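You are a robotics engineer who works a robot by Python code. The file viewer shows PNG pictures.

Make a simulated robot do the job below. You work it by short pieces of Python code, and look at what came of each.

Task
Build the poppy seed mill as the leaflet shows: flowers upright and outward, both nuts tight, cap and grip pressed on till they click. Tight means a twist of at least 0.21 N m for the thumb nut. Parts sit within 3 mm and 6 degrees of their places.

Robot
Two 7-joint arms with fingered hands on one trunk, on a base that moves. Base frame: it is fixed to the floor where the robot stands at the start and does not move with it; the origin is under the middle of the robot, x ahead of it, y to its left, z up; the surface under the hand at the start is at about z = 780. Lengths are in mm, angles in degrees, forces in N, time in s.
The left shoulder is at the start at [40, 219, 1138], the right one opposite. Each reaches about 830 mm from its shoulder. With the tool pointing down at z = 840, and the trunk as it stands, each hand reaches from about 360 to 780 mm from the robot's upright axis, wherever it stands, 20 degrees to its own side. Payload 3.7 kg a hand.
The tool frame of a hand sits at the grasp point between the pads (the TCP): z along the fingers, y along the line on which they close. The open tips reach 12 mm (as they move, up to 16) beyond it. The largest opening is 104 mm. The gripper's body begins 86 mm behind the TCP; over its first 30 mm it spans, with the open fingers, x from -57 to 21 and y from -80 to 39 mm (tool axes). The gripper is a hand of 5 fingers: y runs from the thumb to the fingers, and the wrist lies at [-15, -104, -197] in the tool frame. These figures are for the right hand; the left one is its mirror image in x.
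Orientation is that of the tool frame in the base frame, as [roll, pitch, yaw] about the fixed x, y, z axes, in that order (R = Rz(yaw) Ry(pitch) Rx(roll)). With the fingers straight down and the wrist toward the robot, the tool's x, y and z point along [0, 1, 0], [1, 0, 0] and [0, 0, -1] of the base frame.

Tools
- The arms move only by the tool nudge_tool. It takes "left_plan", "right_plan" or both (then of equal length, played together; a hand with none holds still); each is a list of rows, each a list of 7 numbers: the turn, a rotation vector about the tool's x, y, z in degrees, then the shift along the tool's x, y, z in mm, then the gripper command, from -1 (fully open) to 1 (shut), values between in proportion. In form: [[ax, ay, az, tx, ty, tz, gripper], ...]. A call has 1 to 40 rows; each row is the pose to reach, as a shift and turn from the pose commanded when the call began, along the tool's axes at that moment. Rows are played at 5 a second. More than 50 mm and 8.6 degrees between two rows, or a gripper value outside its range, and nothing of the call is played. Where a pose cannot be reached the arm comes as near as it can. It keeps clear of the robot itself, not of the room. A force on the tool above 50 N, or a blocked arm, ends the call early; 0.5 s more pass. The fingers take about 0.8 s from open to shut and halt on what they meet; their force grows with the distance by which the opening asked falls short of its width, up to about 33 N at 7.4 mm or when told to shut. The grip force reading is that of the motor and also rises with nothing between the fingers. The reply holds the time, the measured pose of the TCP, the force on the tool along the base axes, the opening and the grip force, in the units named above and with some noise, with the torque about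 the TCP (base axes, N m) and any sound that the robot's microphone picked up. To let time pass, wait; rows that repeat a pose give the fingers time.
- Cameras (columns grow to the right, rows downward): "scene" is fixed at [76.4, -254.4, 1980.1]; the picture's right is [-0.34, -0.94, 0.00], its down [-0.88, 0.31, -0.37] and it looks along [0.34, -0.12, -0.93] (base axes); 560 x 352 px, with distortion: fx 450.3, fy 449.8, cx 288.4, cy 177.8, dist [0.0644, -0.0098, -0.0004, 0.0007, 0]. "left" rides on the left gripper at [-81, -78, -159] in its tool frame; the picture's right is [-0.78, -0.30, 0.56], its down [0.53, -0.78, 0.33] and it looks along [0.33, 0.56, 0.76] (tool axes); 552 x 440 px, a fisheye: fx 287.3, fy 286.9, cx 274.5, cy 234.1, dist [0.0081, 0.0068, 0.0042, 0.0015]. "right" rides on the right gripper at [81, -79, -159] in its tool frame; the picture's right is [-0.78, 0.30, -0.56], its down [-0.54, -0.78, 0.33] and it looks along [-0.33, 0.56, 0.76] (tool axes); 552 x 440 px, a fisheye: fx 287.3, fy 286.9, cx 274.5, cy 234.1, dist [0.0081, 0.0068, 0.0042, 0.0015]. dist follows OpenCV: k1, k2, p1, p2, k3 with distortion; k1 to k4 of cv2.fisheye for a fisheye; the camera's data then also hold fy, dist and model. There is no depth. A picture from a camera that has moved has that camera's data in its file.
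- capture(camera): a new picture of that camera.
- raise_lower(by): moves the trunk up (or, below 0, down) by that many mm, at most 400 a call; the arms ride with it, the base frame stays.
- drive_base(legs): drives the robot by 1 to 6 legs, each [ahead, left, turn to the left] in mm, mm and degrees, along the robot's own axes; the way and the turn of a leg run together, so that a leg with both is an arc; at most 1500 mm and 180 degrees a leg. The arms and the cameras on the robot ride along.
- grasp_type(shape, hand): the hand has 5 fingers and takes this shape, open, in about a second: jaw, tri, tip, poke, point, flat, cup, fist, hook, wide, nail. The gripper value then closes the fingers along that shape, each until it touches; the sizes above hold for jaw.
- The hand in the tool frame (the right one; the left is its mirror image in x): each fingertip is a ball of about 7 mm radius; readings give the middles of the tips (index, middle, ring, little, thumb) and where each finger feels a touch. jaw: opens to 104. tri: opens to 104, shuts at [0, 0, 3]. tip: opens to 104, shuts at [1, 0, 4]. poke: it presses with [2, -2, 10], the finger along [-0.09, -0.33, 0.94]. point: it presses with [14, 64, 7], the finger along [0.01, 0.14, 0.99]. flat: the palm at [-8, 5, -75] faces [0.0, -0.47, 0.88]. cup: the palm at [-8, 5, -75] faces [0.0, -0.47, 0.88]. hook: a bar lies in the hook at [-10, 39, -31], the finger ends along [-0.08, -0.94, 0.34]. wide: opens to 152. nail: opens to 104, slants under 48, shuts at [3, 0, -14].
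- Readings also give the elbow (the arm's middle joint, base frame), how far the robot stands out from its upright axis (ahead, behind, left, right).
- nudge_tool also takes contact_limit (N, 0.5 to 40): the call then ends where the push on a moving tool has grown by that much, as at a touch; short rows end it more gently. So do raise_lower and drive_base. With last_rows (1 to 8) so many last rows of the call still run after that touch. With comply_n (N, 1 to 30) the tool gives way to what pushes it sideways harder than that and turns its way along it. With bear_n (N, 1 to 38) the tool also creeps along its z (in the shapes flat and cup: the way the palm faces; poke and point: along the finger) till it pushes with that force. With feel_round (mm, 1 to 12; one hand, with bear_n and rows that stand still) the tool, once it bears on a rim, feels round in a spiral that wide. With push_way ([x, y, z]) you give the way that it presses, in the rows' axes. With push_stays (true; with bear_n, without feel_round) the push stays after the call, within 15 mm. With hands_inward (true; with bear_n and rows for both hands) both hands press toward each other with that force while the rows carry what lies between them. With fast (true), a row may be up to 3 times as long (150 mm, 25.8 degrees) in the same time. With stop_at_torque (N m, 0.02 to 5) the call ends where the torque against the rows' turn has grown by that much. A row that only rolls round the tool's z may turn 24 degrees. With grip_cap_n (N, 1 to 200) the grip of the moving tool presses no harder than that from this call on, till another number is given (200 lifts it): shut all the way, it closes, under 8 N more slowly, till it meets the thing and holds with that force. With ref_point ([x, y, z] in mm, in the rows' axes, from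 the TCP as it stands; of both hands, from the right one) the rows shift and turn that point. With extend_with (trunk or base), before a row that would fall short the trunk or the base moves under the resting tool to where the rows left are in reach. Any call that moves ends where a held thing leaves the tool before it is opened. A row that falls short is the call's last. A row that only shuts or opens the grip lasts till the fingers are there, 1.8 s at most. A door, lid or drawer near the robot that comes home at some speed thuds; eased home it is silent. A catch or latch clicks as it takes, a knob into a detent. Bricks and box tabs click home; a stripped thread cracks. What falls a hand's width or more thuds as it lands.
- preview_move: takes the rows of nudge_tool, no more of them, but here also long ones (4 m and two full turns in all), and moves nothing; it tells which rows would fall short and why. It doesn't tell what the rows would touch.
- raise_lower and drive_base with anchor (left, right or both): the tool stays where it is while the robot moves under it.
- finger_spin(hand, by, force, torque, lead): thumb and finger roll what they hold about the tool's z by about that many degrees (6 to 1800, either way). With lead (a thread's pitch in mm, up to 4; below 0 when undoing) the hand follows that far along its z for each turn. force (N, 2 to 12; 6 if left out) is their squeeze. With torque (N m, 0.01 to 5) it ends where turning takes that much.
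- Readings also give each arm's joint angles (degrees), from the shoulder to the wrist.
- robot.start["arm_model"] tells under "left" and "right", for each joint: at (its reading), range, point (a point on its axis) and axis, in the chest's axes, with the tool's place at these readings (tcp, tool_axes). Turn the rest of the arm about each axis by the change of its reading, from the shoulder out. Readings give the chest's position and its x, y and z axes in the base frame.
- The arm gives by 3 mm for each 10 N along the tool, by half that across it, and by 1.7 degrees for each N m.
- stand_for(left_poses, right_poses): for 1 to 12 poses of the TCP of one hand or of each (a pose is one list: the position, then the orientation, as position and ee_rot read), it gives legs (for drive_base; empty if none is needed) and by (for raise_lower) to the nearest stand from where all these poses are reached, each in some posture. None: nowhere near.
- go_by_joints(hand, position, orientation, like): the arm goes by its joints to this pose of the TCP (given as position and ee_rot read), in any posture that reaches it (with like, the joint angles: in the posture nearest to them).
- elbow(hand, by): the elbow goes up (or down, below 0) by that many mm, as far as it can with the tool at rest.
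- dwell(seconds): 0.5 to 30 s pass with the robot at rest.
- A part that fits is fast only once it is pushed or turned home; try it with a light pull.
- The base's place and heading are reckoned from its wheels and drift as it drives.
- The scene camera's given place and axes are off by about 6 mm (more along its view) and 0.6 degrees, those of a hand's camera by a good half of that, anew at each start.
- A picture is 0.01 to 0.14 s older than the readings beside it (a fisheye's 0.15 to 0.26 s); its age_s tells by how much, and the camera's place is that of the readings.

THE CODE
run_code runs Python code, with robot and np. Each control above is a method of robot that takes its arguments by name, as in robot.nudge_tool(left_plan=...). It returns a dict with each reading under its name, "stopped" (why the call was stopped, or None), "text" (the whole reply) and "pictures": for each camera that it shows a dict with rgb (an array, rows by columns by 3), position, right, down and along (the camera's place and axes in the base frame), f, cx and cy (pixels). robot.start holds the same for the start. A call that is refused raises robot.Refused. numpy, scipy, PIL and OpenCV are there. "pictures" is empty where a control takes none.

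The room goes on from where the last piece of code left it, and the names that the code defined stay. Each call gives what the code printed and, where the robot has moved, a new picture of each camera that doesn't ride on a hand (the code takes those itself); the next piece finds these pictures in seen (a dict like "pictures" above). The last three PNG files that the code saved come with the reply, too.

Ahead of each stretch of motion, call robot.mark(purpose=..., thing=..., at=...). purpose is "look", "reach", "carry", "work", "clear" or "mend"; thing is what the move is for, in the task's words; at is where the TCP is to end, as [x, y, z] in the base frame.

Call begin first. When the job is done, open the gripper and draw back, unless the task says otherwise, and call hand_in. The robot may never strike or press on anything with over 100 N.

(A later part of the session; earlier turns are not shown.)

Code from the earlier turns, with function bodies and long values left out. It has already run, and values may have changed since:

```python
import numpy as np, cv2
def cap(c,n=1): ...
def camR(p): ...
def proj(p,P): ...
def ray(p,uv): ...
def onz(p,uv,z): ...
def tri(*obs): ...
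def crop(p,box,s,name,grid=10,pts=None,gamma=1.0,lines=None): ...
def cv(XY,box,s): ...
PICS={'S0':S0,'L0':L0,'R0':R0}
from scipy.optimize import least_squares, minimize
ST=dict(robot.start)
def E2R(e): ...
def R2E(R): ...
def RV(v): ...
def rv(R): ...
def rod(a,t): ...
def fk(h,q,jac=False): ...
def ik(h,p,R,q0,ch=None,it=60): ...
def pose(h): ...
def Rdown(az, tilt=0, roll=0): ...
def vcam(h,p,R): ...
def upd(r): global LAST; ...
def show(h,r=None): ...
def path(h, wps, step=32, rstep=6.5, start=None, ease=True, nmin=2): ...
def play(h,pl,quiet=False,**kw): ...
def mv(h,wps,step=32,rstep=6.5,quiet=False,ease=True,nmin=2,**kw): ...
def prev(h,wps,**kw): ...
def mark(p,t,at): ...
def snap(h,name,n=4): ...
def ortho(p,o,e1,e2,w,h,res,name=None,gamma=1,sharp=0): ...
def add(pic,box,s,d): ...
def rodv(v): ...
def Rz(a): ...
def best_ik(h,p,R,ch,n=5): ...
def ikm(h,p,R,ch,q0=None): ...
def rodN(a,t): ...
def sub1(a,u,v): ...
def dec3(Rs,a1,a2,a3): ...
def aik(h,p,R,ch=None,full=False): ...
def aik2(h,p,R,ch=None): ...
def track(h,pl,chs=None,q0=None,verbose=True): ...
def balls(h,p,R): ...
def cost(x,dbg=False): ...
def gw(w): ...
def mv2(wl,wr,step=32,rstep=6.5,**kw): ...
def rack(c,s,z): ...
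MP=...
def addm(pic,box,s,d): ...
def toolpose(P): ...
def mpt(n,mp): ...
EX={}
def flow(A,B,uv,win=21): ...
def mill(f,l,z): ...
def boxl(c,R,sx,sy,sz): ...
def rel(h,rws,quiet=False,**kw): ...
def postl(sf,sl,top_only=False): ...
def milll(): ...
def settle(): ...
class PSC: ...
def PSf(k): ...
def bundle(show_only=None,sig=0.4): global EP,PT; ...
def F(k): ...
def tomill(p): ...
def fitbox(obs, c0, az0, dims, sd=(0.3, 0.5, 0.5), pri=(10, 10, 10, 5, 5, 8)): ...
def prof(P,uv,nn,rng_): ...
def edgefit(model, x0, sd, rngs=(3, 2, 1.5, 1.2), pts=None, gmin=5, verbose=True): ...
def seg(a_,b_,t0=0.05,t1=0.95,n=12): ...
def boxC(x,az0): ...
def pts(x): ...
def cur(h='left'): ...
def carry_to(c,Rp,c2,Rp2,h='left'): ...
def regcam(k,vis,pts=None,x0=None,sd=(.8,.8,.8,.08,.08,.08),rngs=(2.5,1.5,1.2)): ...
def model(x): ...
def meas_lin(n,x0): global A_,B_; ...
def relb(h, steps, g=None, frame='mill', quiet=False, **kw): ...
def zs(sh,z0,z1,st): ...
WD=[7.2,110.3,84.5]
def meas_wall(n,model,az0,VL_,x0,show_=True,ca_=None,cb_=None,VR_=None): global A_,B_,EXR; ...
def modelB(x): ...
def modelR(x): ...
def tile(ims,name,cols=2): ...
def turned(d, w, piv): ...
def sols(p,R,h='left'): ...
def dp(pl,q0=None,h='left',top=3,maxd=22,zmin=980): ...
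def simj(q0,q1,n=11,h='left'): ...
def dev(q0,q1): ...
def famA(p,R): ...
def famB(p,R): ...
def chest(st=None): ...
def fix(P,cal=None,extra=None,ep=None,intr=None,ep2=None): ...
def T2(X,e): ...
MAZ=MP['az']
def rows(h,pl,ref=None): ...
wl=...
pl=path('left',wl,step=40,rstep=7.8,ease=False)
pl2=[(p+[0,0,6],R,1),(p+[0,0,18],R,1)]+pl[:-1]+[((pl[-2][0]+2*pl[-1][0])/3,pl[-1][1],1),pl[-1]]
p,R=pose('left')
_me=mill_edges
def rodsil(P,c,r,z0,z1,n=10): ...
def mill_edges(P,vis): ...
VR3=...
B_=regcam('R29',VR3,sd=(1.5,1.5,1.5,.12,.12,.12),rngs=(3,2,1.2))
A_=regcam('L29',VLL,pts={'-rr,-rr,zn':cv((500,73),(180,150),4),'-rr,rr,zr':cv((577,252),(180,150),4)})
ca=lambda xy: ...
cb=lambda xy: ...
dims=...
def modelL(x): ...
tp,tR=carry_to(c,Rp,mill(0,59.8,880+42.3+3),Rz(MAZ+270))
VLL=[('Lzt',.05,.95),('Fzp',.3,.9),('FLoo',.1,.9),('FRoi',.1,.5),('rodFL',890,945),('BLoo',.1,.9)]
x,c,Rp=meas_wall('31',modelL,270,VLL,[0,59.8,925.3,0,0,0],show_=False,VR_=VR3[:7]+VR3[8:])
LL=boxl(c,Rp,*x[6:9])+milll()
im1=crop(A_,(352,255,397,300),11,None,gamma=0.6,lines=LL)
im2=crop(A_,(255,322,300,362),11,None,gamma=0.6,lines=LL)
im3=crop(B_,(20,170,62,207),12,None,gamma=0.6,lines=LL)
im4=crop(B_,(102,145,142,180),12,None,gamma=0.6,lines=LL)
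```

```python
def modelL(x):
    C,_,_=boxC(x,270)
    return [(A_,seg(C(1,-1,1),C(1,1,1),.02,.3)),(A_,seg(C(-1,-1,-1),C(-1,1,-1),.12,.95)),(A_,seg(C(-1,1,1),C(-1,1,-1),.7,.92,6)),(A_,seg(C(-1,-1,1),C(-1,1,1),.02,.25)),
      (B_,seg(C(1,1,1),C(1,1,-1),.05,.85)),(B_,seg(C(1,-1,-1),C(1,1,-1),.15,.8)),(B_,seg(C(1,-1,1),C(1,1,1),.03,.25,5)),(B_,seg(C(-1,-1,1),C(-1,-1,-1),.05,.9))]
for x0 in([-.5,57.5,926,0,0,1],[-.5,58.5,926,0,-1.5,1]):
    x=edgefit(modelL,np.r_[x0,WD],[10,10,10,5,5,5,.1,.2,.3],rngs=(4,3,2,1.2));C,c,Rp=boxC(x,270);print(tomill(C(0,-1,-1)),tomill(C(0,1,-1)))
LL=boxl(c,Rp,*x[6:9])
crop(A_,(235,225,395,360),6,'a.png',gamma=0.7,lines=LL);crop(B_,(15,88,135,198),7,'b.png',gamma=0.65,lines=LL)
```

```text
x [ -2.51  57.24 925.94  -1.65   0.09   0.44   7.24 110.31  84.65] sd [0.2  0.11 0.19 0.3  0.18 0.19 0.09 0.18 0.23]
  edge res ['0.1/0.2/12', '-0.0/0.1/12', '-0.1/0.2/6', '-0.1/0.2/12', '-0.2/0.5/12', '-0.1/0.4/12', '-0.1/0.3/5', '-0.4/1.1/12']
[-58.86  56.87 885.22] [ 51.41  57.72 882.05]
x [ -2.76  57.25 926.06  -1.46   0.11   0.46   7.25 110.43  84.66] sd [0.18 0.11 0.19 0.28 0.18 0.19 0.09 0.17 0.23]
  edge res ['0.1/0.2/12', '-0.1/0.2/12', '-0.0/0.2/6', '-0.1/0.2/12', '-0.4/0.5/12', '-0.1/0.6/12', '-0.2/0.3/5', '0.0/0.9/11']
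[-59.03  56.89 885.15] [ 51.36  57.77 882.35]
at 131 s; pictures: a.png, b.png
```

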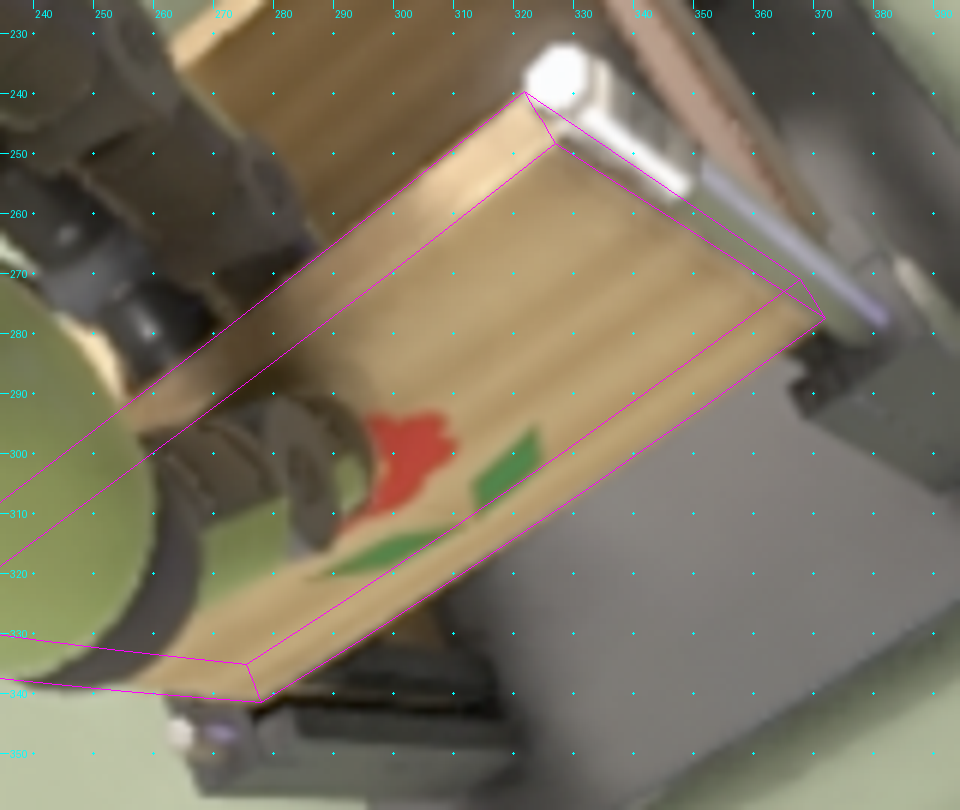

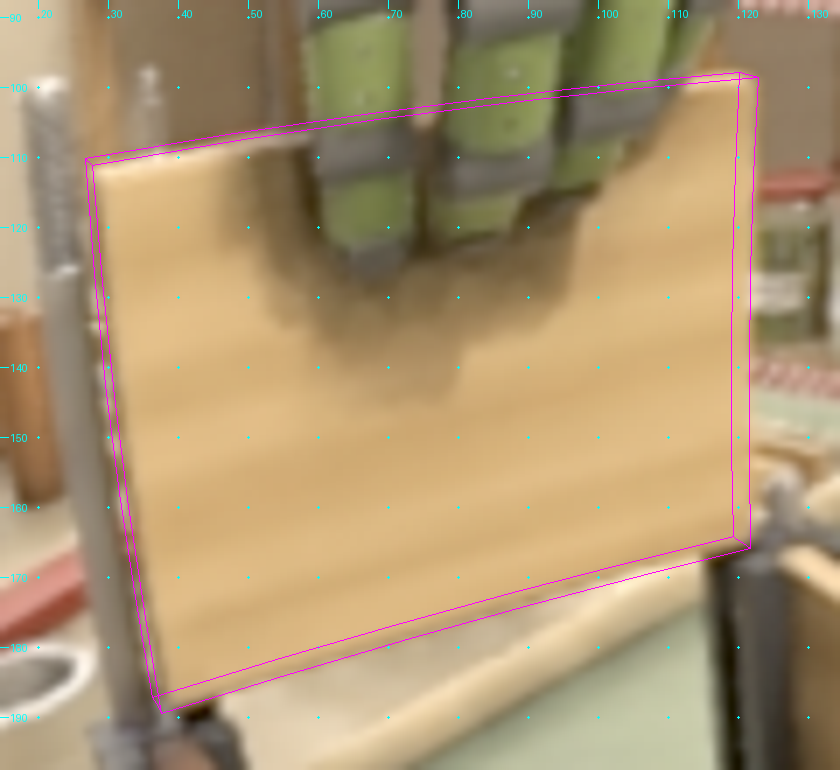

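```python
uv=[(318,304),(305,300),(298,317),(323,296),(320,247),(300,264)]
print(flow(PICS['L29'],PICS['L30'],uv,13).ravel());print(flow(PICS['L30'],PICS['L31'],uv,13).ravel())
tile([crop(F('R30'),(20,100,56,195),8,None,gamma=.7),crop(F('R31'),(20,100,56,195),8,None,gamma=.7),crop(F('R30'),(100,88,136,183),8,None,gamma=.7),crop(F('R31'),(100,88,136,183),8,None,gamma=.7)],'a.png',4)
print(EX['L29'],EX['L30'],EX['L31'])
```

```text
[ -0.56  -0.51  -0.4   -0.24  -0.33  -0.37  -0.52  -0.36   4.78 -12.92  17.08 -20.48]
[ 0.61 -0.09  0.89 -0.33  0.84 -0.08  0.82 -0.51 -0.09 -1.12  0.11 -1.1 ]
[-0.33  1.01 -0.7  -0.13 -0.01 -0.01] [ 0.32  0.12  0.26 -0.16 -0.1   0.02] [-0.87 -0.64  0.87 -0.05 -0.16 -0.  ]
at 131 s; pictures: a.png
```

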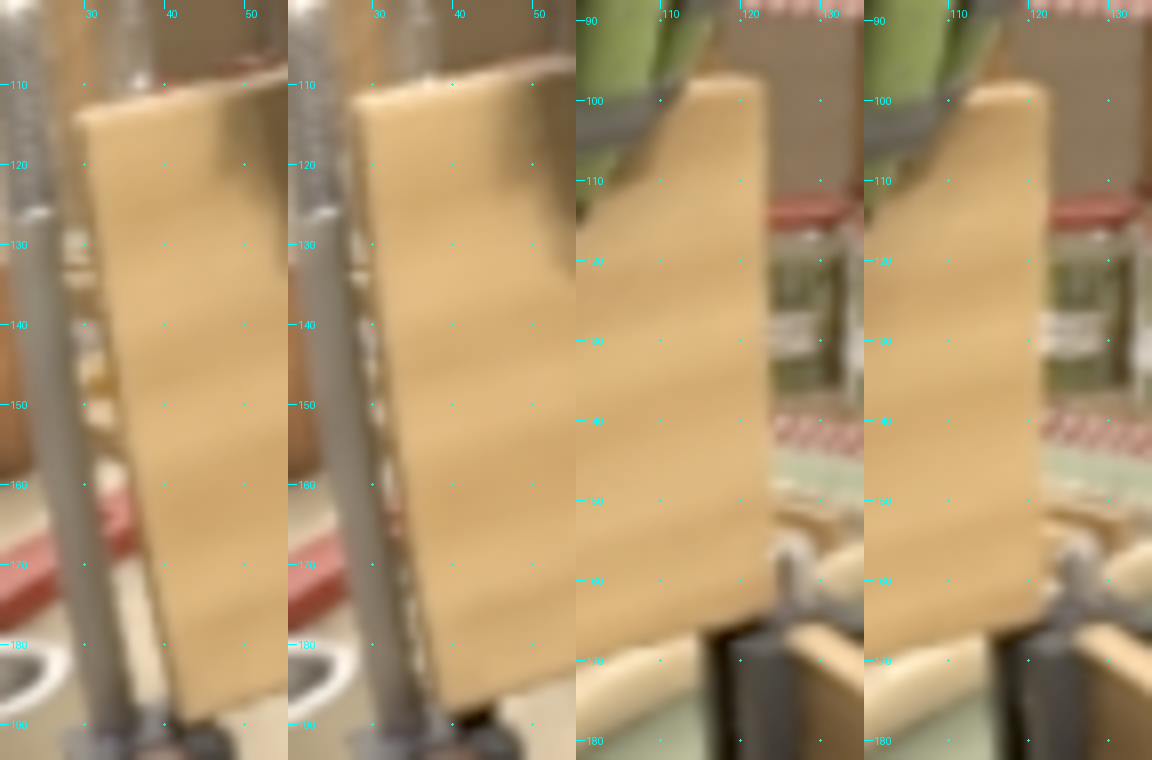

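```python
def truetool(k):
    P=PICS[k];Q=fix(P,extra=EX[k]);Q0=fix(P);p,R=toolpose(P)
    D=camR(Q).T@camR(Q0);return Q['position']+D@(p-Q0['position']),D@R
for k in('L29','L30','L31'):
    p,R=truetool(k);s=PICS[k]['st'];print(k,tomill(p),R2E(R),'| reading',tomill(s['left_position']),s['left_ee_rot'],'| cam',tomill(toolpose(PICS[k])[0]))
p,R=truetool('L31');print('in hand',R.T@(c-p),rv((R@np.array([[0,1,0],[1,0,0],[0,0,-1.]])).T@Rp))
xx=np.r_[1.76,59.42,924.99,0.92,-1.34,0.98,WD];_,c30,R30_=boxC(xx,270);p,R=truetool('L30');print('in hand',R.T@(c30-p),rv((R@np.array([[0,1,0],[1,0,0],[0,0,-1.]])).T@R30_))
xx=np.r_[2.01,83.03,933.73,-2.15,3.82,-0.93,WD];_,c30,R30_=boxC(xx,270);p,R=truetool('L29');print('in hand',R.T@(c30-p),rv((R@np.array([[0,1,0],[1,0,0],[0,0,-1.]])).T@R30_))
```

```text
L29 [ -5.98  79.16 966.94] [-179.53   -0.11  -42.67] | reading [ -6.9   78.35 966.5 ] [-179.9, 0.0, -42.9] | cam [ -6.9   77.79 966.61]
L30 [ -9.83  57.69 958.16] [176.69  -2.54 -41.68] | reading [ -9.53  56.09 959.5 ] [176.5, -2.5, -41.8] | cam [-10.31  57.32 958.49]
L31 [-10.77  54.7  959.21] [177.77  -1.38 -42.25] | reading [ -9.53  55.59 960.2 ] [177.7, -1.2, -42.3] | cam [-11.78  56.01 958.85]
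in hand [ 6.98 -4.48 33.17] [-2.74  2.34  5.06]
in hand [ 9.96 -4.46 33.44] [-1.43  2.11  5.03]
in hand [ 7.56 -4.27 33.26] [-2.44  3.26  4.03]
at 131 s; pictures: none, as the robot has not moved
```

```python
st=[turned([2.3,2.4,z],[0,0,-.45],[8,3,-73]) for z in(0.3,0,-1.2,-2.4,-3.6)]
r=relb('left',st,contact_limit=2.5);settle()
x,c,Rp=meas_wall('32',modelL,270,VLL,[-.4,59.6,922.5,-1.4,0,0],show_=False,VR_=VR3[:7]+VR3[8:])
LL=boxl(c,Rp,*x[6:9])+milll()
im1=crop(A_,(352,255,397,300),11,None,gamma=0.6,lines=LL);im2=crop(A_,(255,322,300,362),11,None,gamma=0.6,lines=LL)
im3=crop(B_,(20,170,62,207),12,None,gamma=0.6,lines=LL);im4=crop(B_,(102,145,142,180),12,None,gamma=0.6,lines=LL)
tile([im1,im2,im3,im4],'a.png')
```

```text
t 132.4 stop None | left [438.9, -424.0, 956.4] [177.7, -1.1, -42.8] F [0.8, -1.1, -1.5] T [-0.01, -0.02, 0.01] w 2.0 gf 8.1
    left_touch : [[-6.5, 3.3, 4.4], [9.6, 1.3, 4.5], [27.1, -0.7, -0.9], None, [-0.4, -5.9, 2.7]]
    left joints allow a turn about the tool's z of : [70.0, -30.0]
x [-1.39  0.5   1.8   0.1  -0.12 -0.01] sd [0.32 0.42 0.41 0.07 0.06 0.06]
  edge res ['-0.3/0.1/12', '0.2/0.1/12', '-0.0/0.4/12', '0.2/0.1/12', '1.3/0.1/12', '-0.2/0.1/12', '0.2/0.2/9', '0.1/0.3/12', '-0.1/0.5/10', '-0.2/0.1/10']
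x [-0.48 -0.5   0.89 -0.09 -0.15  0.02] sd [0.52 0.42 0.63 0.06 0.07 0.07]
  edge res ['0.5/0.6/9', '-0.3/0.3/12', '0.2/0.6/11', '0.6/0.1/12', '-0.1/0.2/12', '-0.6/0.6/10', '-0.6/0.5/10']
x [ -0.23  59.64 922.23  -1.19   0.16  -0.06   7.26 110.25  84.7 ] sd [0.17 0.12 0.18 0.28 0.18 0.2  0.09 0.17 0.23]
  edge res ['0.1/0.2/12', '-0.1/0.2/12', '-0.0/0.6/6', '-0.2/0.3/11', '-0.1/0.5/12', '0.0/0.3/12', '-0.4/0.5/5', '-0.3/0.7/11']
bottom ends [-56.22  59.81 881.03] [ 54.01  59.7  878.75]
at 133 s; pictures: scene, a.png
```

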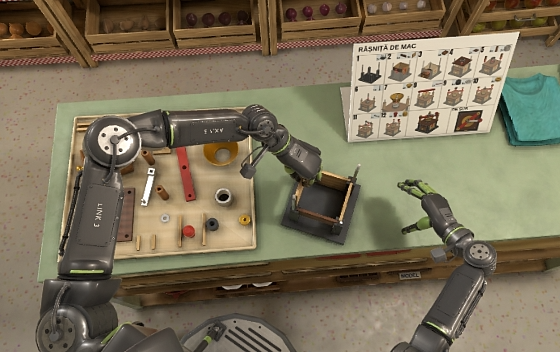

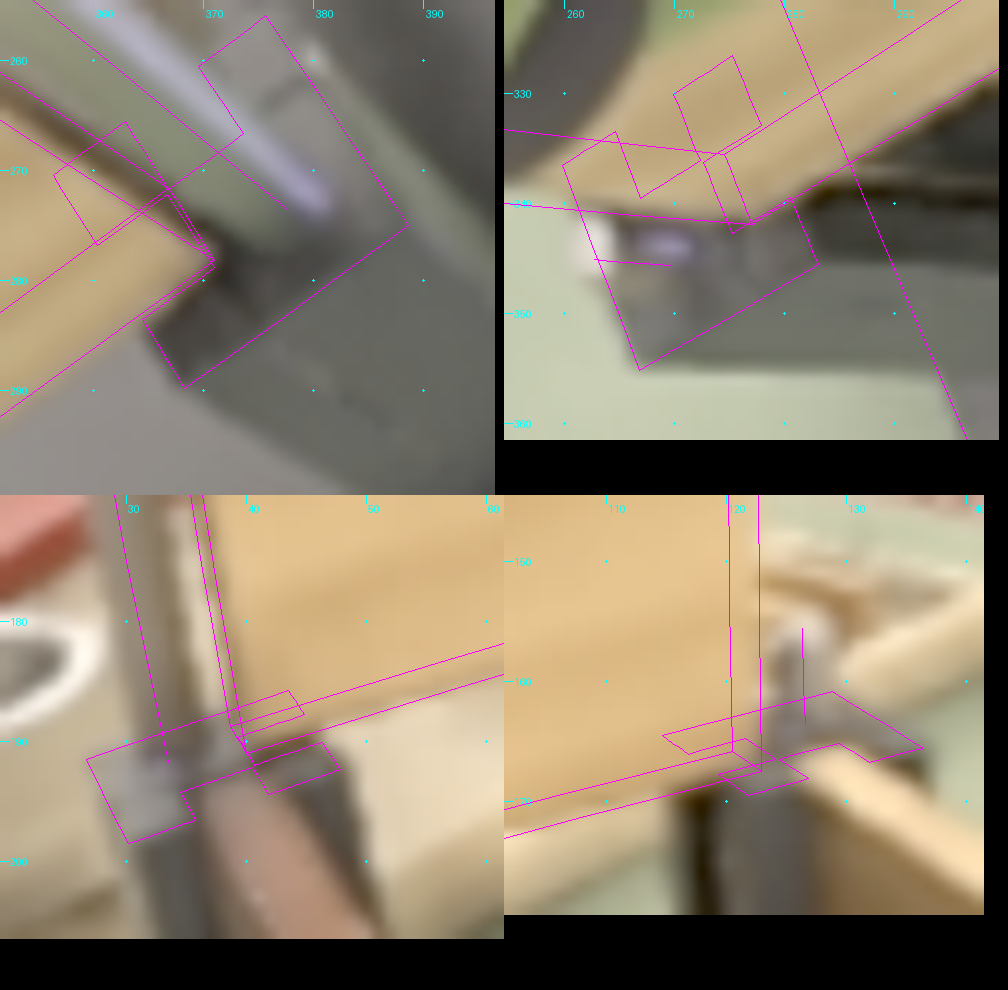

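```python
st=[[1.3,0,0],[1.3,0,0]]+[[1.3,0,z] for z in(-1.2,-2.4,-4,-6)]
st+=[turned([1.3-.3*u,0,z],[0,-1.2*u,0],[0,0,-68]) for z,u in((-9,.33),(-13,.66),(-18,1))]
st+=[turned([1.,0,z],[0,-1.2,0],[0,0,-68]) for z in np.arange(-23,-91,-5)]
r=relb('left',st,contact_limit=4);print(tomill(pose('left')[0]))
snap('left','L33',4);crop(F('L33'),(195,180,420,370),4,'b.png',gamma=0.65,grid=0)
```

```text
t 138.3 stop stopped in row 23 (left hand): the force on the tool changed by as much as was asked; the commanded pose now lies on the row's line, as far along as the tool got | left [438.0, -423.4, 870.7] [177.8, -2.4, -43.3] F [0.1, -0.5, 0.8] T [-0.01, 0.03, 0.02] w 3.8 gf 7.7
    left_touch : [[-7.1, 3.0, 4.2], [10.1, 1.3, 3.2], [27.2, -1.4, -0.8], None, [0.4, -6.2, 2.7]]
    left joints allow a turn about the tool's z of : [60.0, -30.0]
    stopped in row 23 (left hand) : the force on the tool changed by as much as was asked; the commanded pose now lies on the row's line, as far along as the tool got
[ -9.68  58.88 870.7 ]
at 138 s; pictures: scene, b.png
```

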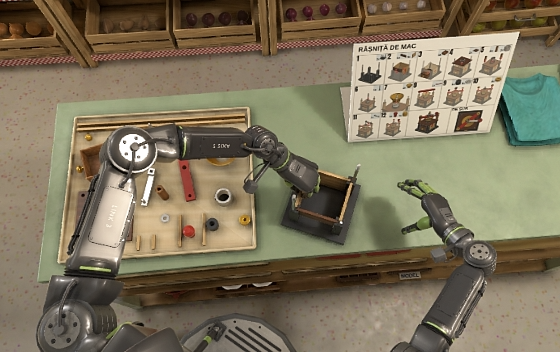

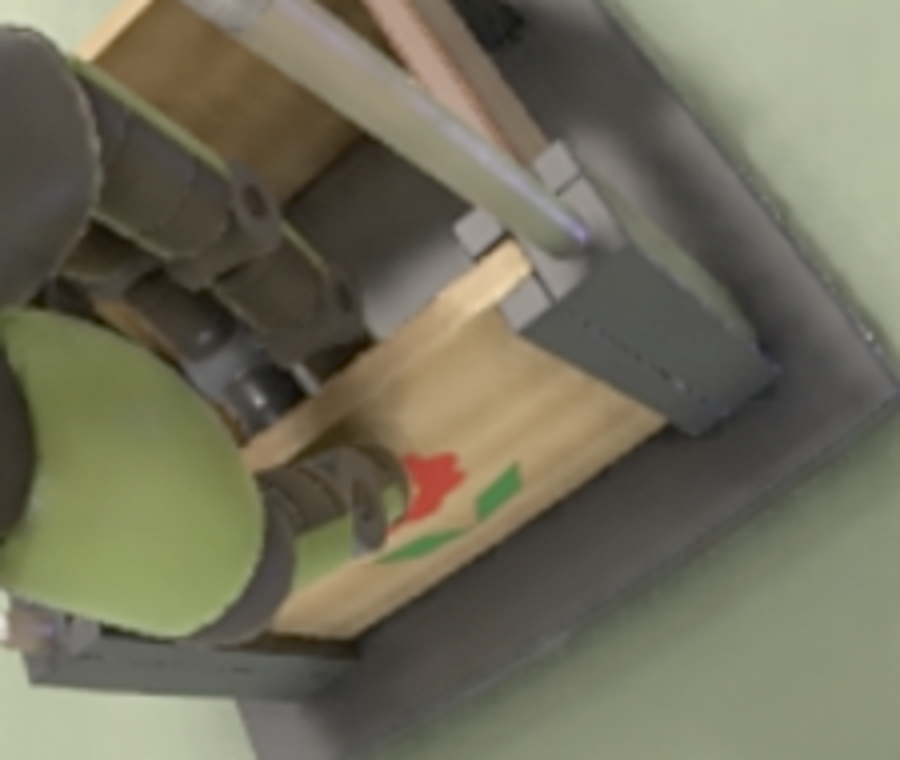

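```python
def fitbase(obs,x0,sd):
    def corner(x,s): return np.r_[x[:2],x[2]]+Rz(x[3])@(np.array([s[0]*x[4]/2,s[1]*x[5]/2,(s[2]+1)/2*x[6]]))
    s=least_squares(lambda x:np.concatenate([(proj(F(k),corner(x,s))[0]-uv)/.5 for k,s,uv in obs]+[(x-x0)/sd]),x0,loss='soft_l1');print(s.x,(s.fun[:-7]*.5).round(1));return s.x
a0=lambda xy:cv(xy,(250,90),4);b0=lambda xy:cv(xy,(0,0),5);c28=lambda xy:cv(xy,(200,220),4);c27=lambda xy:cv(xy,(150,120),4)
# drawer axes: x from knob to back, y to its left (far side)
obs=[('L0',(-1,1,1),a0((143,594))),('L0',(1,1,1),a0((354,441))),('L0',(1,-1,1),a0((466,602))),('L0',(-1,-1,1),a0((216,763))),('L0',(1,-1,-1),a0((485,634))),('L0',(-1,-1,-1),a0((262,776))),
('R0',(-1,1,1),b0((558,141))),('R0',(1,1,1),b0((742,252))),('R0',(1,-1,1),b0((614,337))),('R0',(-1,-1,1),b0((421,210))),('R0',(1,-1,-1),b0((598,406))),('R0',(-1,-1,-1),b0((412,286))),
('L28',(1,1,1),c28((895,420))),('L28',(-1,1,1),c28((459,793))),('L27',(1,1,1),c27((553,376))),('L27',(1,-1,-1),c27((595,621))),('L27',(1,1,-1),c27((607,418)))]
dx=fitbase(obs,np.array([740,70,786,-88,110,85,45.]),np.array([20,20,3,10,20,20,20]))
print(tri((F('L0'),a0((163,701))),(F('R0'),b0((452,181))),(F('L3'),cv((143,1392),(180,200),6))))
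snap('scene','S4',6);DC=np.r_[dx[:2],dx[2]+dx[6]/2];LL=boxl(DC,Rz(dx[3]),*dx[4:])
tile([crop(F('L0'),(275,190,385,295),6,None,lines=LL),crop(F('L28'),(300,315,552,440),3,None,lines=LL,grid=0)],'a.png')
```

```text
[729.29  53.98 787.63 -88.73 118.07  89.56  41.71] [-0.3 -0.7  1.1 -0.8 -1.6 -0.1 -0.2 -0.8  0.8 -0.3 -0.5  0.6 -0.9 -0.5  0.   0.1  0.5 -0.5 -0.9  0.3  0.   0.2 -1.1  0.1 -0.2  1.2  1.1 -0.5  0.2  0.5  0.4
  0.2 -0.6 -0.6]
(array([726.82, 130.65, 816.77]), [0.69, 0.63, 0.87])
at 138 s; pictures: a.png
```

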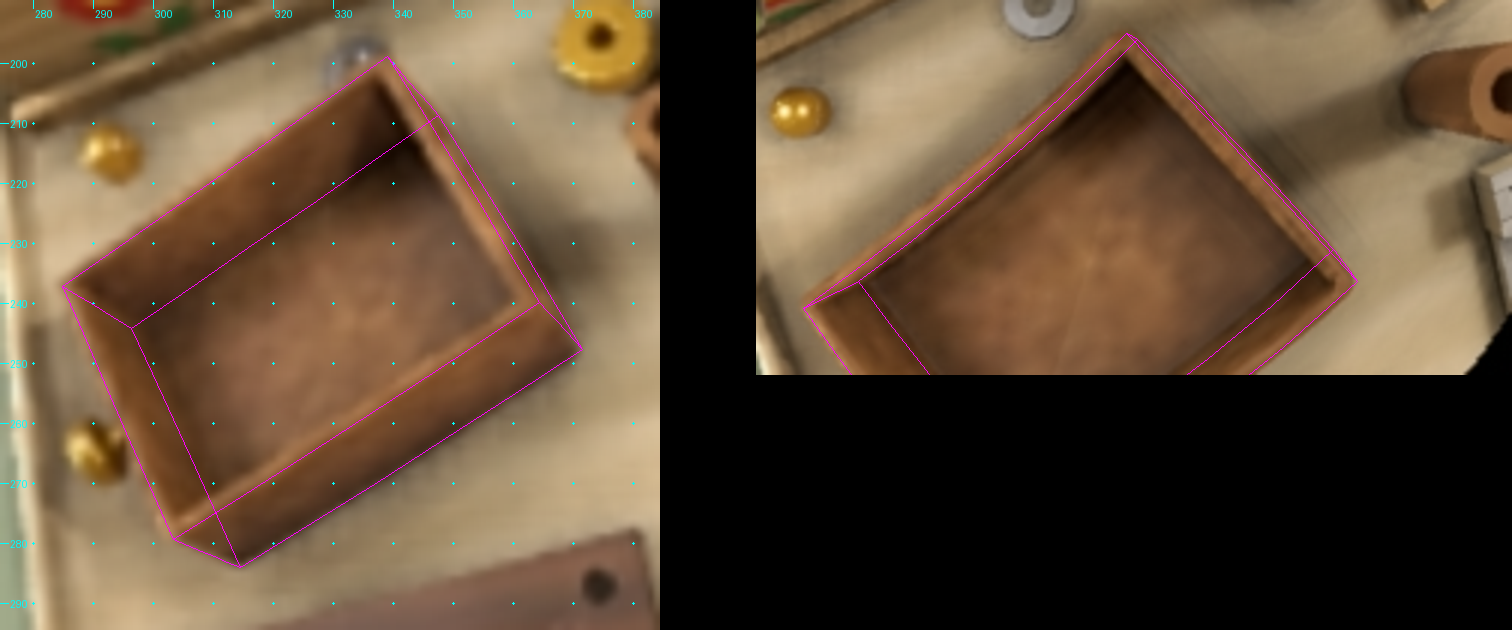

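```python
p,R=pose('left');DAZ=dx[3]
gD=np.r_[dx[:2],0]+Rz(DAZ)@[-59+33,0,0]+[0,0,813];RD=Rdown(DAZ+90)
pre=gD+[0,0,55]
mark('clear','flower wall (left)',p+[0,0,50])
r=rel('left',[[0,0,0,0,0,0,gw(18)],[0,0,0,0,0,0,gw(26)]],quiet=True)
wl=[(p+[0,0,40],R),([490,-370,955],Rdown(205)),([600,-260,965],Rdown(130)),([660,-130,975],Rdown(55),gw(60)),([722,50,945],Rdown(10),-1),(pre,RD,-1)]
pl=path('left',wl,step=40,rstep=8.2,ease=False,nmin=33);pl=[(p+[0,0,12],R,gw(26))]+pl[:-1]+[((pl[-2][0]+2*pl[-1][0])/3,pl[-1][1],-1),pl[-1]];print(len(pl))
t=robot.preview_move(left_plan=rows('left',pl))['text'];print(t)
if t.startswith('every'):
    mark('reach','drawer',pre)
    r=play('left',pl);settle();snap('left','L34',6);snap('right','R34',8);print(ST['left_joint angles'])
    crop(F('L34'),(150,150,480,440),3,'a.png',lines=LL,grid=20);crop(F('R34'),(10,90,230,360),4,'b.png',gamma=.7,grid=0)
```

```text
35
every row is in reach
left fingertips at the last pose, as now bent (base frame): [[748.0, 73.0, 865.0], [748.0, 91.0, 865.0], [748.0, 107.0, 869.0], [750.0, 123.0, 882.0], [707.0, 79.0, 865.0]]
t 147.7 stop None | left [727.5, 79.6, 869.0] [179.9, 0.0, 91.4] F [0.6, 0.9, -0.3] T [0.0, -0.01, -0.01] w 101.8 gf 0.1
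    left joints allow a turn about the tool's z of : [30.0, -170.0]
[109.0, 106.2, -125.8, 103.4, -135.6, 56.0, -110.3]
at 148 s; pictures: scene, a.png, b.png
```

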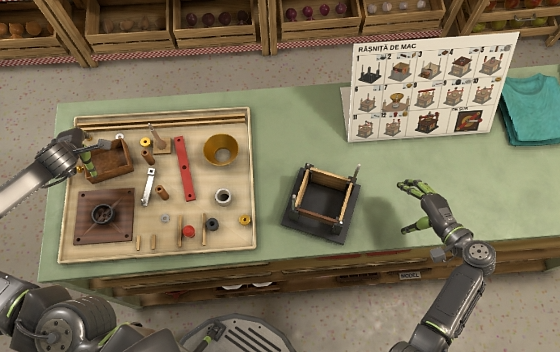

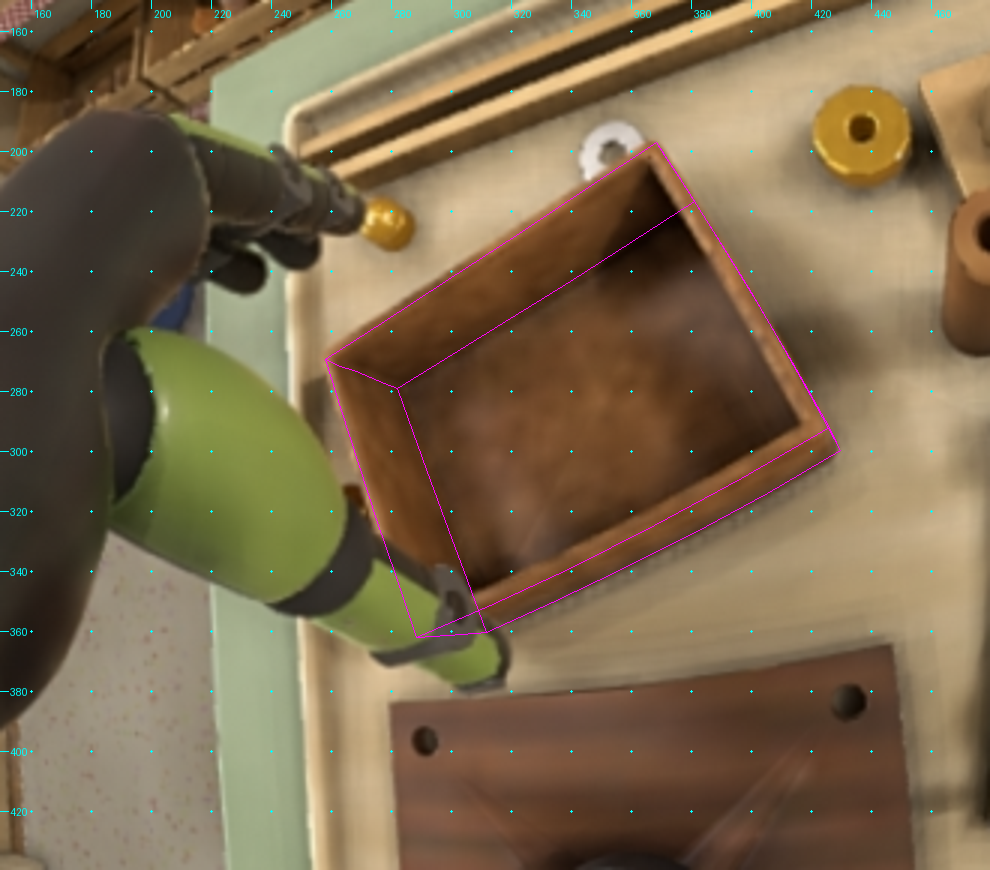

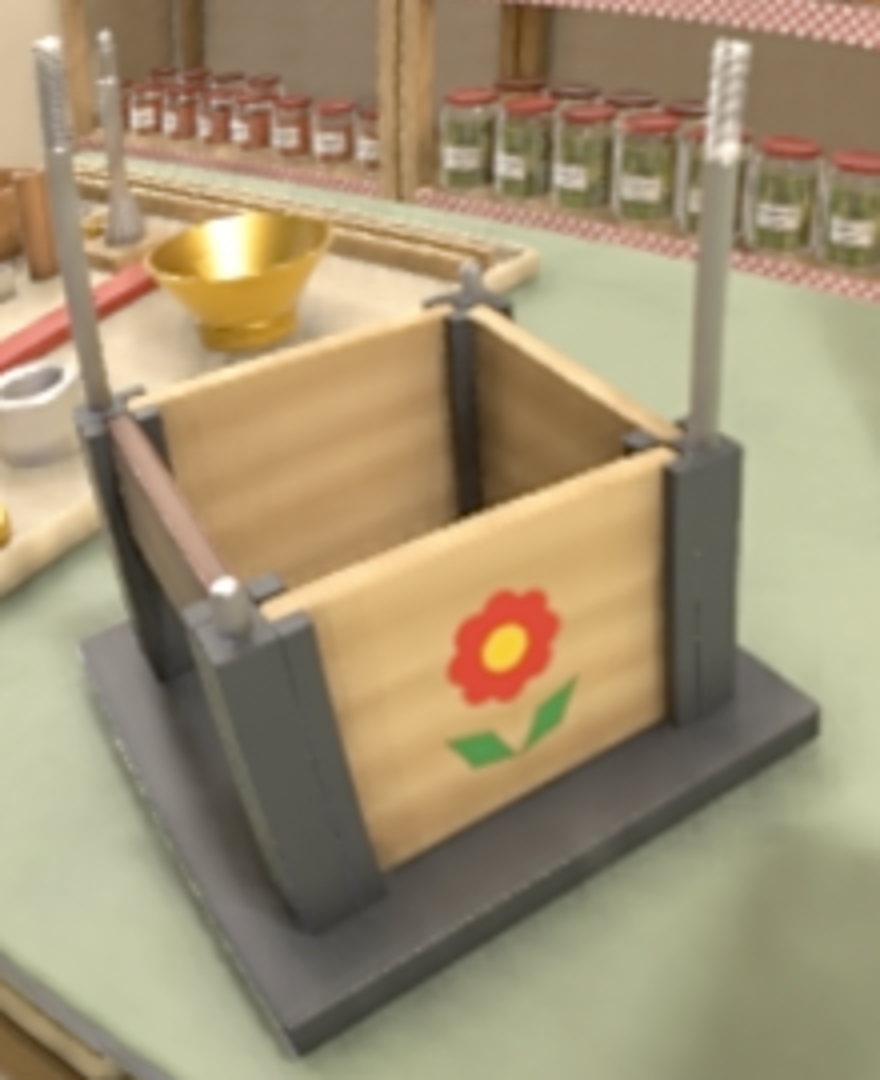

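```python
mark('reach','drawer',gD)
gD=gD+Rz(DAZ)@[0,0.5,0]
pl=path('left',[(gD,RD,-1)],step=13);pl+=[(gD,RD,gw(92))]+[(gD,RD,1)]*2
r=play('left',pl,grip_cap_n=10,contact_limit=8);print(r['left_fingertips'])
RP=Rdown(MAZ+90)
wl=[(gD+[0,0,40],RD),([640,40,900],Rdown(6)),([500,-150,905],Rdown(28)),(mill(-175,150,885),Rdown(45)),(mill(-182,30,845),RP),(mill(-172,0,826),RP)]
prev('left',wl+[(mill(-99,0,823),RP)])
snap('left','L35',4);crop(F('L35'),(150,150,480,440),3,'a.png',grid=20)
```

```text
t 151.9 stop None | left [729.4, 80.6, 814.5] [180.0, 0.0, 91.4] F [-0.7, -0.5, 1.0] T [-0.01, 0.08, 0.03] w 92.3 gf 10.1
    left_mean force : [0.04, -0.11, 2.27]
    left_touch : [[-7.7, 46.9, -16.7], [11.5, 47.0, 4.2], [28.3, 47.0, 0.0], None, [-2.6, -46.1, -16.7]]
    right_mean force : [0.2, 0.18, 0.02]
    left joints allow a turn about the tool's z of : [20.0, -150.0]
[[-5.1, 59.0, 3.3], [11.4, 51.9, 4.6], [27.9, 51.0, 0.1], [42.1, 46.5, -14.3], [0.1, -57.0, 2.1]]
30 every row is in reach
left fingertips at the last pose, as now bent (base frame): [[371.0, -372.0, 819.0], [354.0, -367.0, 818.0], [340.0, -357.0, 822.0], [326.0, -352.0, 836.0], [296.0, -460.0, 820.0]]
at 152 s; pictures: scene, a.png
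```

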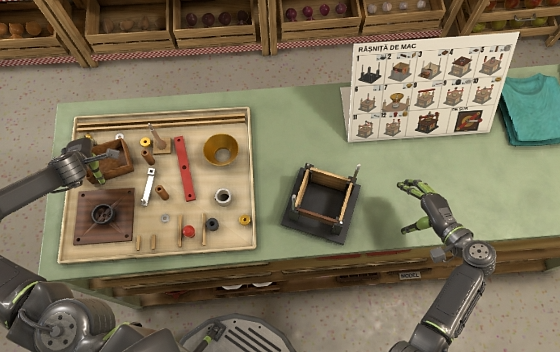

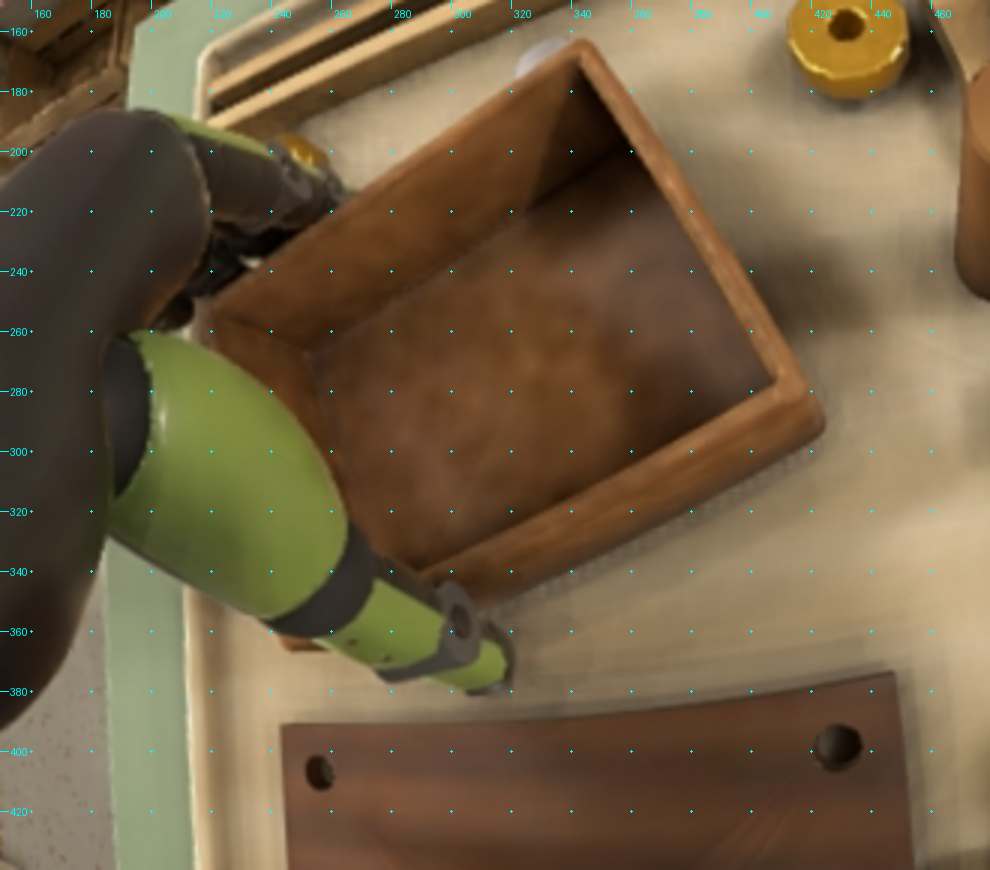

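```python
mark('carry','drawer',mill(-172,0,826))
r=relb('left',[[0,0,4],[0,0,12],[0,0,22],[0,0,30],[0,0,32],[0,0,32]]);print(r['left_fingertips'])
snap('left','L36',4);crop(F('L36'),(150,150,480,440),3,'a.png',grid=20)
print(flow(PICS['L35'],PICS['L36'],[(343,168),(413,279),(420,290),(252,267),(218,256),(362,203)],15).ravel())
```

```text
t 153.4 stop None | left [730.0, 80.7, 846.4] [179.9, 0.1, 91.6] F [0.0, -1.0, -0.6] T [0.05, -0.01, -0.02] w 92.7 gf 9.9
    left_touch : [[-5.6, 46.1, -1.9], [11.5, 46.8, 3.9], [27.7, 45.8, 0.4], None, [-0.6, -46.1, -9.1]]
    left joints allow a turn about the tool's z of : [30.0, -160.0]
[[-6.1, 54.3, 3.5], [10.4, 50.7, 3.9], [28.2, 50.9, 0.8], [42.1, 46.5, -14.3], [-1.5, -52.8, 3.0]]
[   9.48   22.71    0.44    6.05   -7.92   12.68   -2.59    8.42    2.88    1.95  -92.57 -124.48]
at 153 s; pictures: scene, a.png
```

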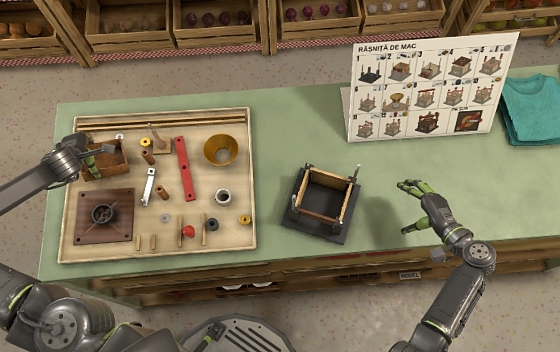

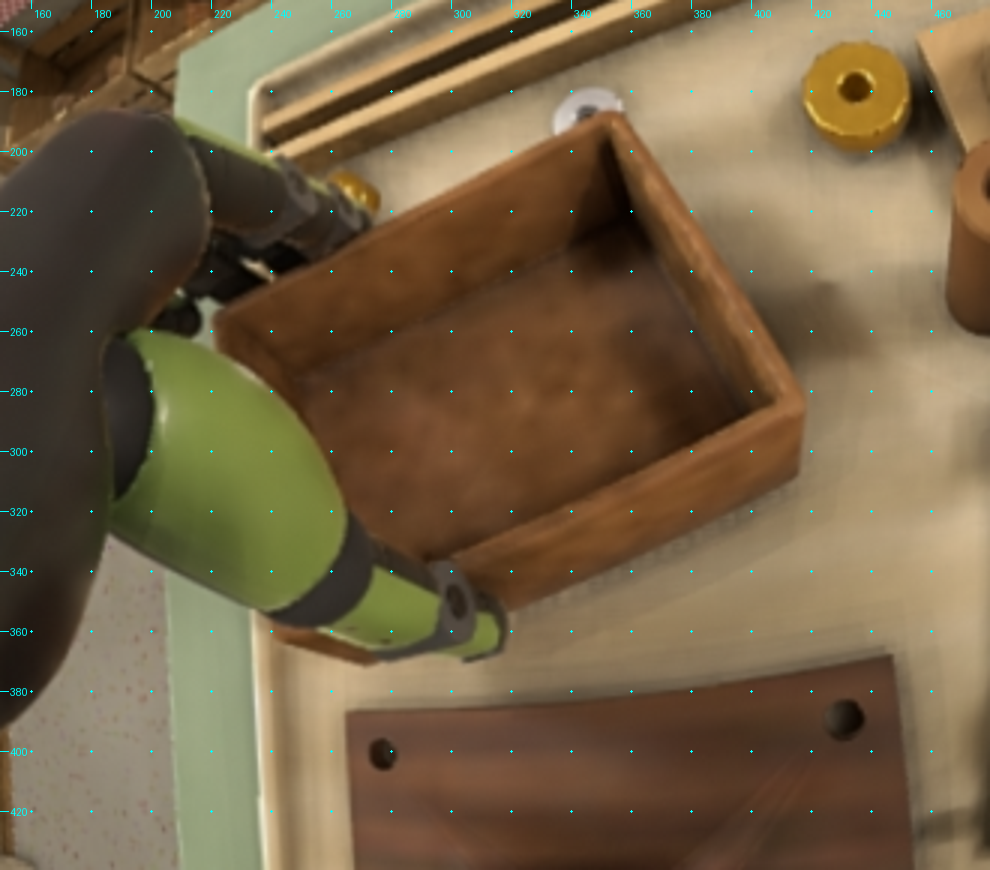

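```python
def fit6(obs,c0,R0,dims,sd=(.3,.3,.3),pri=(20,20,20,20,20,20)):
    def corner(x,s): return x[:3]+R0@rodv(x[3:6])@(np.array(s)*x[6:9]/2)
    x0=np.r_[c0,0,0,0,dims]
    s=least_squares(lambda x:np.concatenate([(proj(P,corner(x,s))[0]-uv)/0.5 for P,s,uv in obs]+[(x-x0)/np.r_[pri,sd]]),x0,loss='soft_l1');x=s.x
    print('c',x[:3],'rot',x[3:6],'dims',x[6:],'res',(s.fun[:-9]*.5).round(1));return x[:3],R0@rodv(x[3:6]),x[6:]
c3=lambda xy:cv(xy,(150,150),3)
A_=F('L35');c,Rp,DD=fit6([(A_,(1,1,1),c3((587,36))),(A_,(1,-1,1),c3((807,384))),(A_,(1,-1,-1),c3((827,428))),(A_,(-1,1,1),c3((193,312))),(A_,(-1,-1,1),c3((289,650)))],DC+[0,0,1],Rz(DAZ),[119,92.5,44],sd=(3,1,3),pri=(3,3,1,.5,.5,3))
A_=F('L36');c,Rp,_=fit6([(A_,(1,1,1),c3((616,109))),(A_,(1,-1,1),c3((806,397))),(A_,(1,-1,-1),c3((797,476))),(A_,(-1,1,1),c3((212,318))),(A_,(-1,-1,-1),c3((370,664)))],DC+[0,0,15],Rz(DAZ),DD)
print([(s,(c+Rp@(np.array(s)*DD/2))[2].round(1)) for s in[(1,1,-1),(1,-1,-1),(-1,1,-1),(-1,-1,-1)]])
```

```text
c [728.65  53.99 808.63] rot [0.13 0.4  0.07] dims [117.03  89.14  44.33] res [-0.8  0.2  0.3  0.3  0.1 -0.9  1.5 -0.2 -1.2  0.2]
c [730.03  61.11 824.35] rot [-5.9  13.26  1.45] dims [117.03  89.07  44.49] res [-0.7  0.3  0.2  0.4  0.4 -2.7  0.4 -0.2 -0.5  0.1]
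[((1, 1, -1), np.float64(785.0)), ((1, -1, -1), np.float64(793.8)), ((-1, 1, -1), np.float64(812.0)), ((-1, -1, -1), np.float64(820.8))]
at 153 s; pictures: none, as the robot has not moved
```

```python
mark('mend','drawer',gD+[0,0,8])
r=relb('left',zs([0,0],0,-30,4),contact_limit=3)
r=rel('left',[[0,0,0,0,0,0,gw(98)],[0,0,0,0,0,-3,-1],[0,0,0,0,0,-5,-1]]);settle()
snap('left','L37',4);A_=F('L37')
p,R=pose('left');crop(A_,(150,150,480,440),3,'a.png',grid=20,lines=boxl(DC+[0,0,1],Rz(DAZ),*DD))
```

```text
t 155.4 stop stopped in row 7 (left hand): the force on the tool changed by as much as was asked; the commanded pose now lies on the row's line, as far along as the tool got | left [730.8, 80.1, 825.9] [179.9, -0.1, 91.3] F [0.0, -0.3, -0.1] T [-0.01, 0.01, 0.01] w 91.9 gf 10.2
    left_touch : [[-7.3, 46.8, -5.8], [11.4, 45.5, 4.2], [26.9, 45.4, 0.1], None, [-0.7, -46.8, -11.0]]
    left joints allow a turn about the tool's z of : [20.0, -150.0]
    stopped in row 7 (left hand) : the force on the tool changed by as much as was asked; the commanded pose now lies on the row's line, as far along as the tool got
t 156.9 stop None | left [730.4, 79.9, 829.4] [-180.0, -0.1, 91.3] F [0.1, 0.8, 0.1] T [0.0, -0.01, -0.02] w 101.8 gf 0.0
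    left joints allow a turn about the tool's z of : [30.0, -150.0]
at 157 s; pictures: scene, a.png
```

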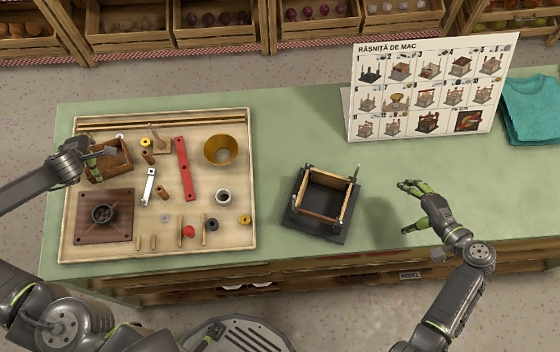

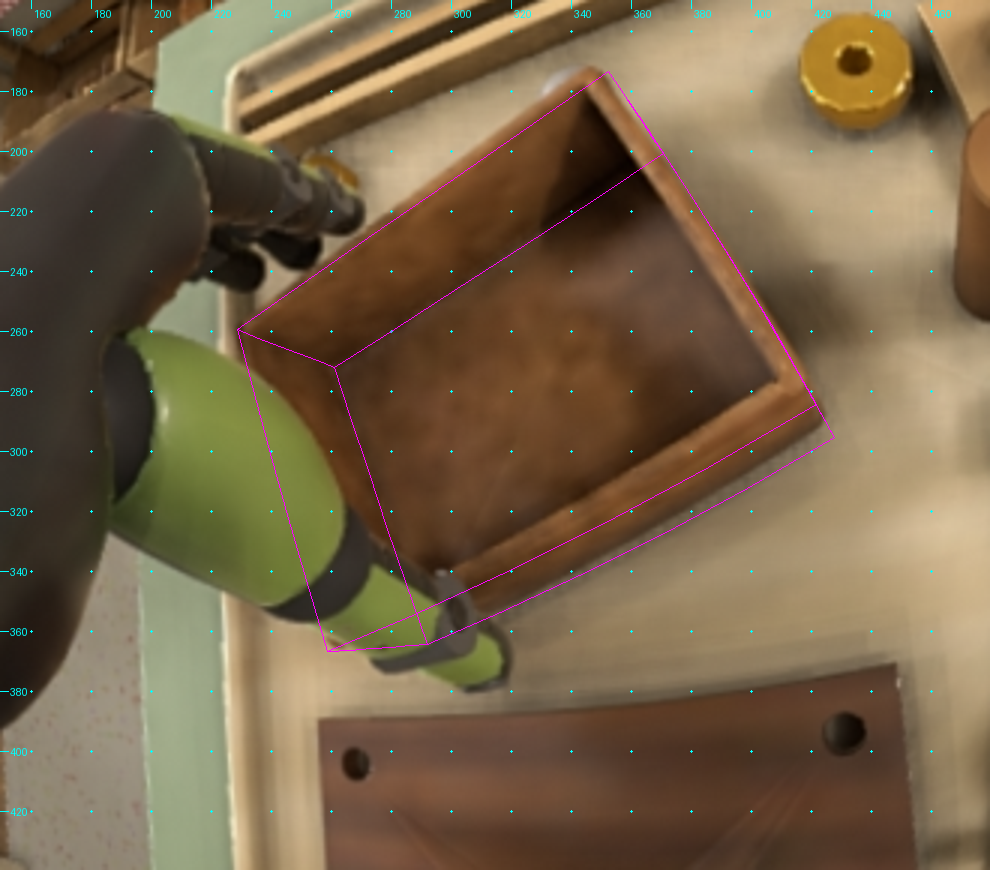

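```python
c,Rp,_=fit6([(A_,(1,1,1),c3((595,63))),(A_,(1,-1,1),c3((806,381))),(A_,(1,-1,-1),c3((825,421))),(A_,(-1,1,1),c3((231,337))),(A_,(-1,-1,1),c3((326,652)))],[729,55,808.8],Rz(DAZ),DD,pri=(10,10,.5,.3,.3,5))
DAZ=np.degrees(np.arctan2(Rp[1,0],Rp[0,0]));gD=np.r_[c[:2],0]+Rz(DAZ)@[-58.5+49,0.5,0]+[0,0,823.5];RD=Rdown(DAZ+90,0,-12);print(gD)
pl=path('left',[(gD,RD,-1)],step=5,rstep=3);pl+=[(gD,RD,gw(92))]+[(gD,RD,1)]*2
r=play('left',pl,grip_cap_n=22);print(r['left_fingertips'])
snap('left','L38',4)
mark('carry','drawer',mill(-172,0,836))
r=relb('left',[[0,0,4],[0,0,12],[0,0,20],[0,0,24],[0,0,24],[0,0,24]]);print(r['left_fingertips'],r['left_mean force'])
snap('left','L39',4);tile([crop(F('L38'),(190,150,460,400),2,None,grid=20),crop(F('L39'),(190,150,460,400),2,None,grid=20)],'a.png')
```

```text
c [731.54  55.51 809.11] rot [-0.2   0.07  2.17] dims [117.34  89.02  44.37] res [-1.6  1.5  0.1  0.4  0.5 -0.1 -0.3 -0.4  0.6 -0.6]
[731.47  65.02 823.5 ]
t 160.0 stop None | left [730.1, 65.7, 824.2] [180.0, 12.1, 93.2] F [-0.2, 0.3, -0.1] T [0.05, -0.04, -0.01] w 89.6 gf 21.9
    left_mean force : [-0.05, -0.16, 0.11]
    left_touch : [[-7.0, 47.3, -5.4], [10.6, 47.3, 4.0], [28.0, 46.0, 0.7], [43.0, 45.2, -16.6], [-2.6, -46.1, -5.8]]
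    right_mean force : [0.2, 0.2, 0.16]
    left joints allow a turn about the tool's z of : [20.0, -150.0]
[[-6.0, 50.9, 3.4], [9.8, 50.7, 4.2], [28.0, 50.7, 0.5], [43.6, 50.4, -15.7], [-1.8, -50.4, 3.0]]
t 161.4 stop None | left [730.1, 65.6, 847.9] [-179.9, 12.1, 93.3] F [-0.1, -0.2, -0.4] T [0.0, 0.01, -0.01] w 88.7 gf 22.2
    left_mean force : [0.22, -0.01, -0.67]
    left_touch : [[-6.8, 47.2, -4.3], [11.0, 46.0, 4.4], [28.7, 46.6, 1.7], [42.7, 45.0, -14.6], [-0.8, -47.4, -5.9]]
    right_mean force : [-0.26, 0.1, 0.45]
    left joints allow a turn about the tool's z of : [20.0, -160.0]
[[-6.0, 50.9, 3.4], [9.8, 50.7, 4.2], [27.8, 51.1, 0.7], [42.6, 49.5, -15.8], [-1.3, -51.9, 3.4]] [0.22, -0.01, -0.67]
at 161 s; pictures: scene, a.png
```

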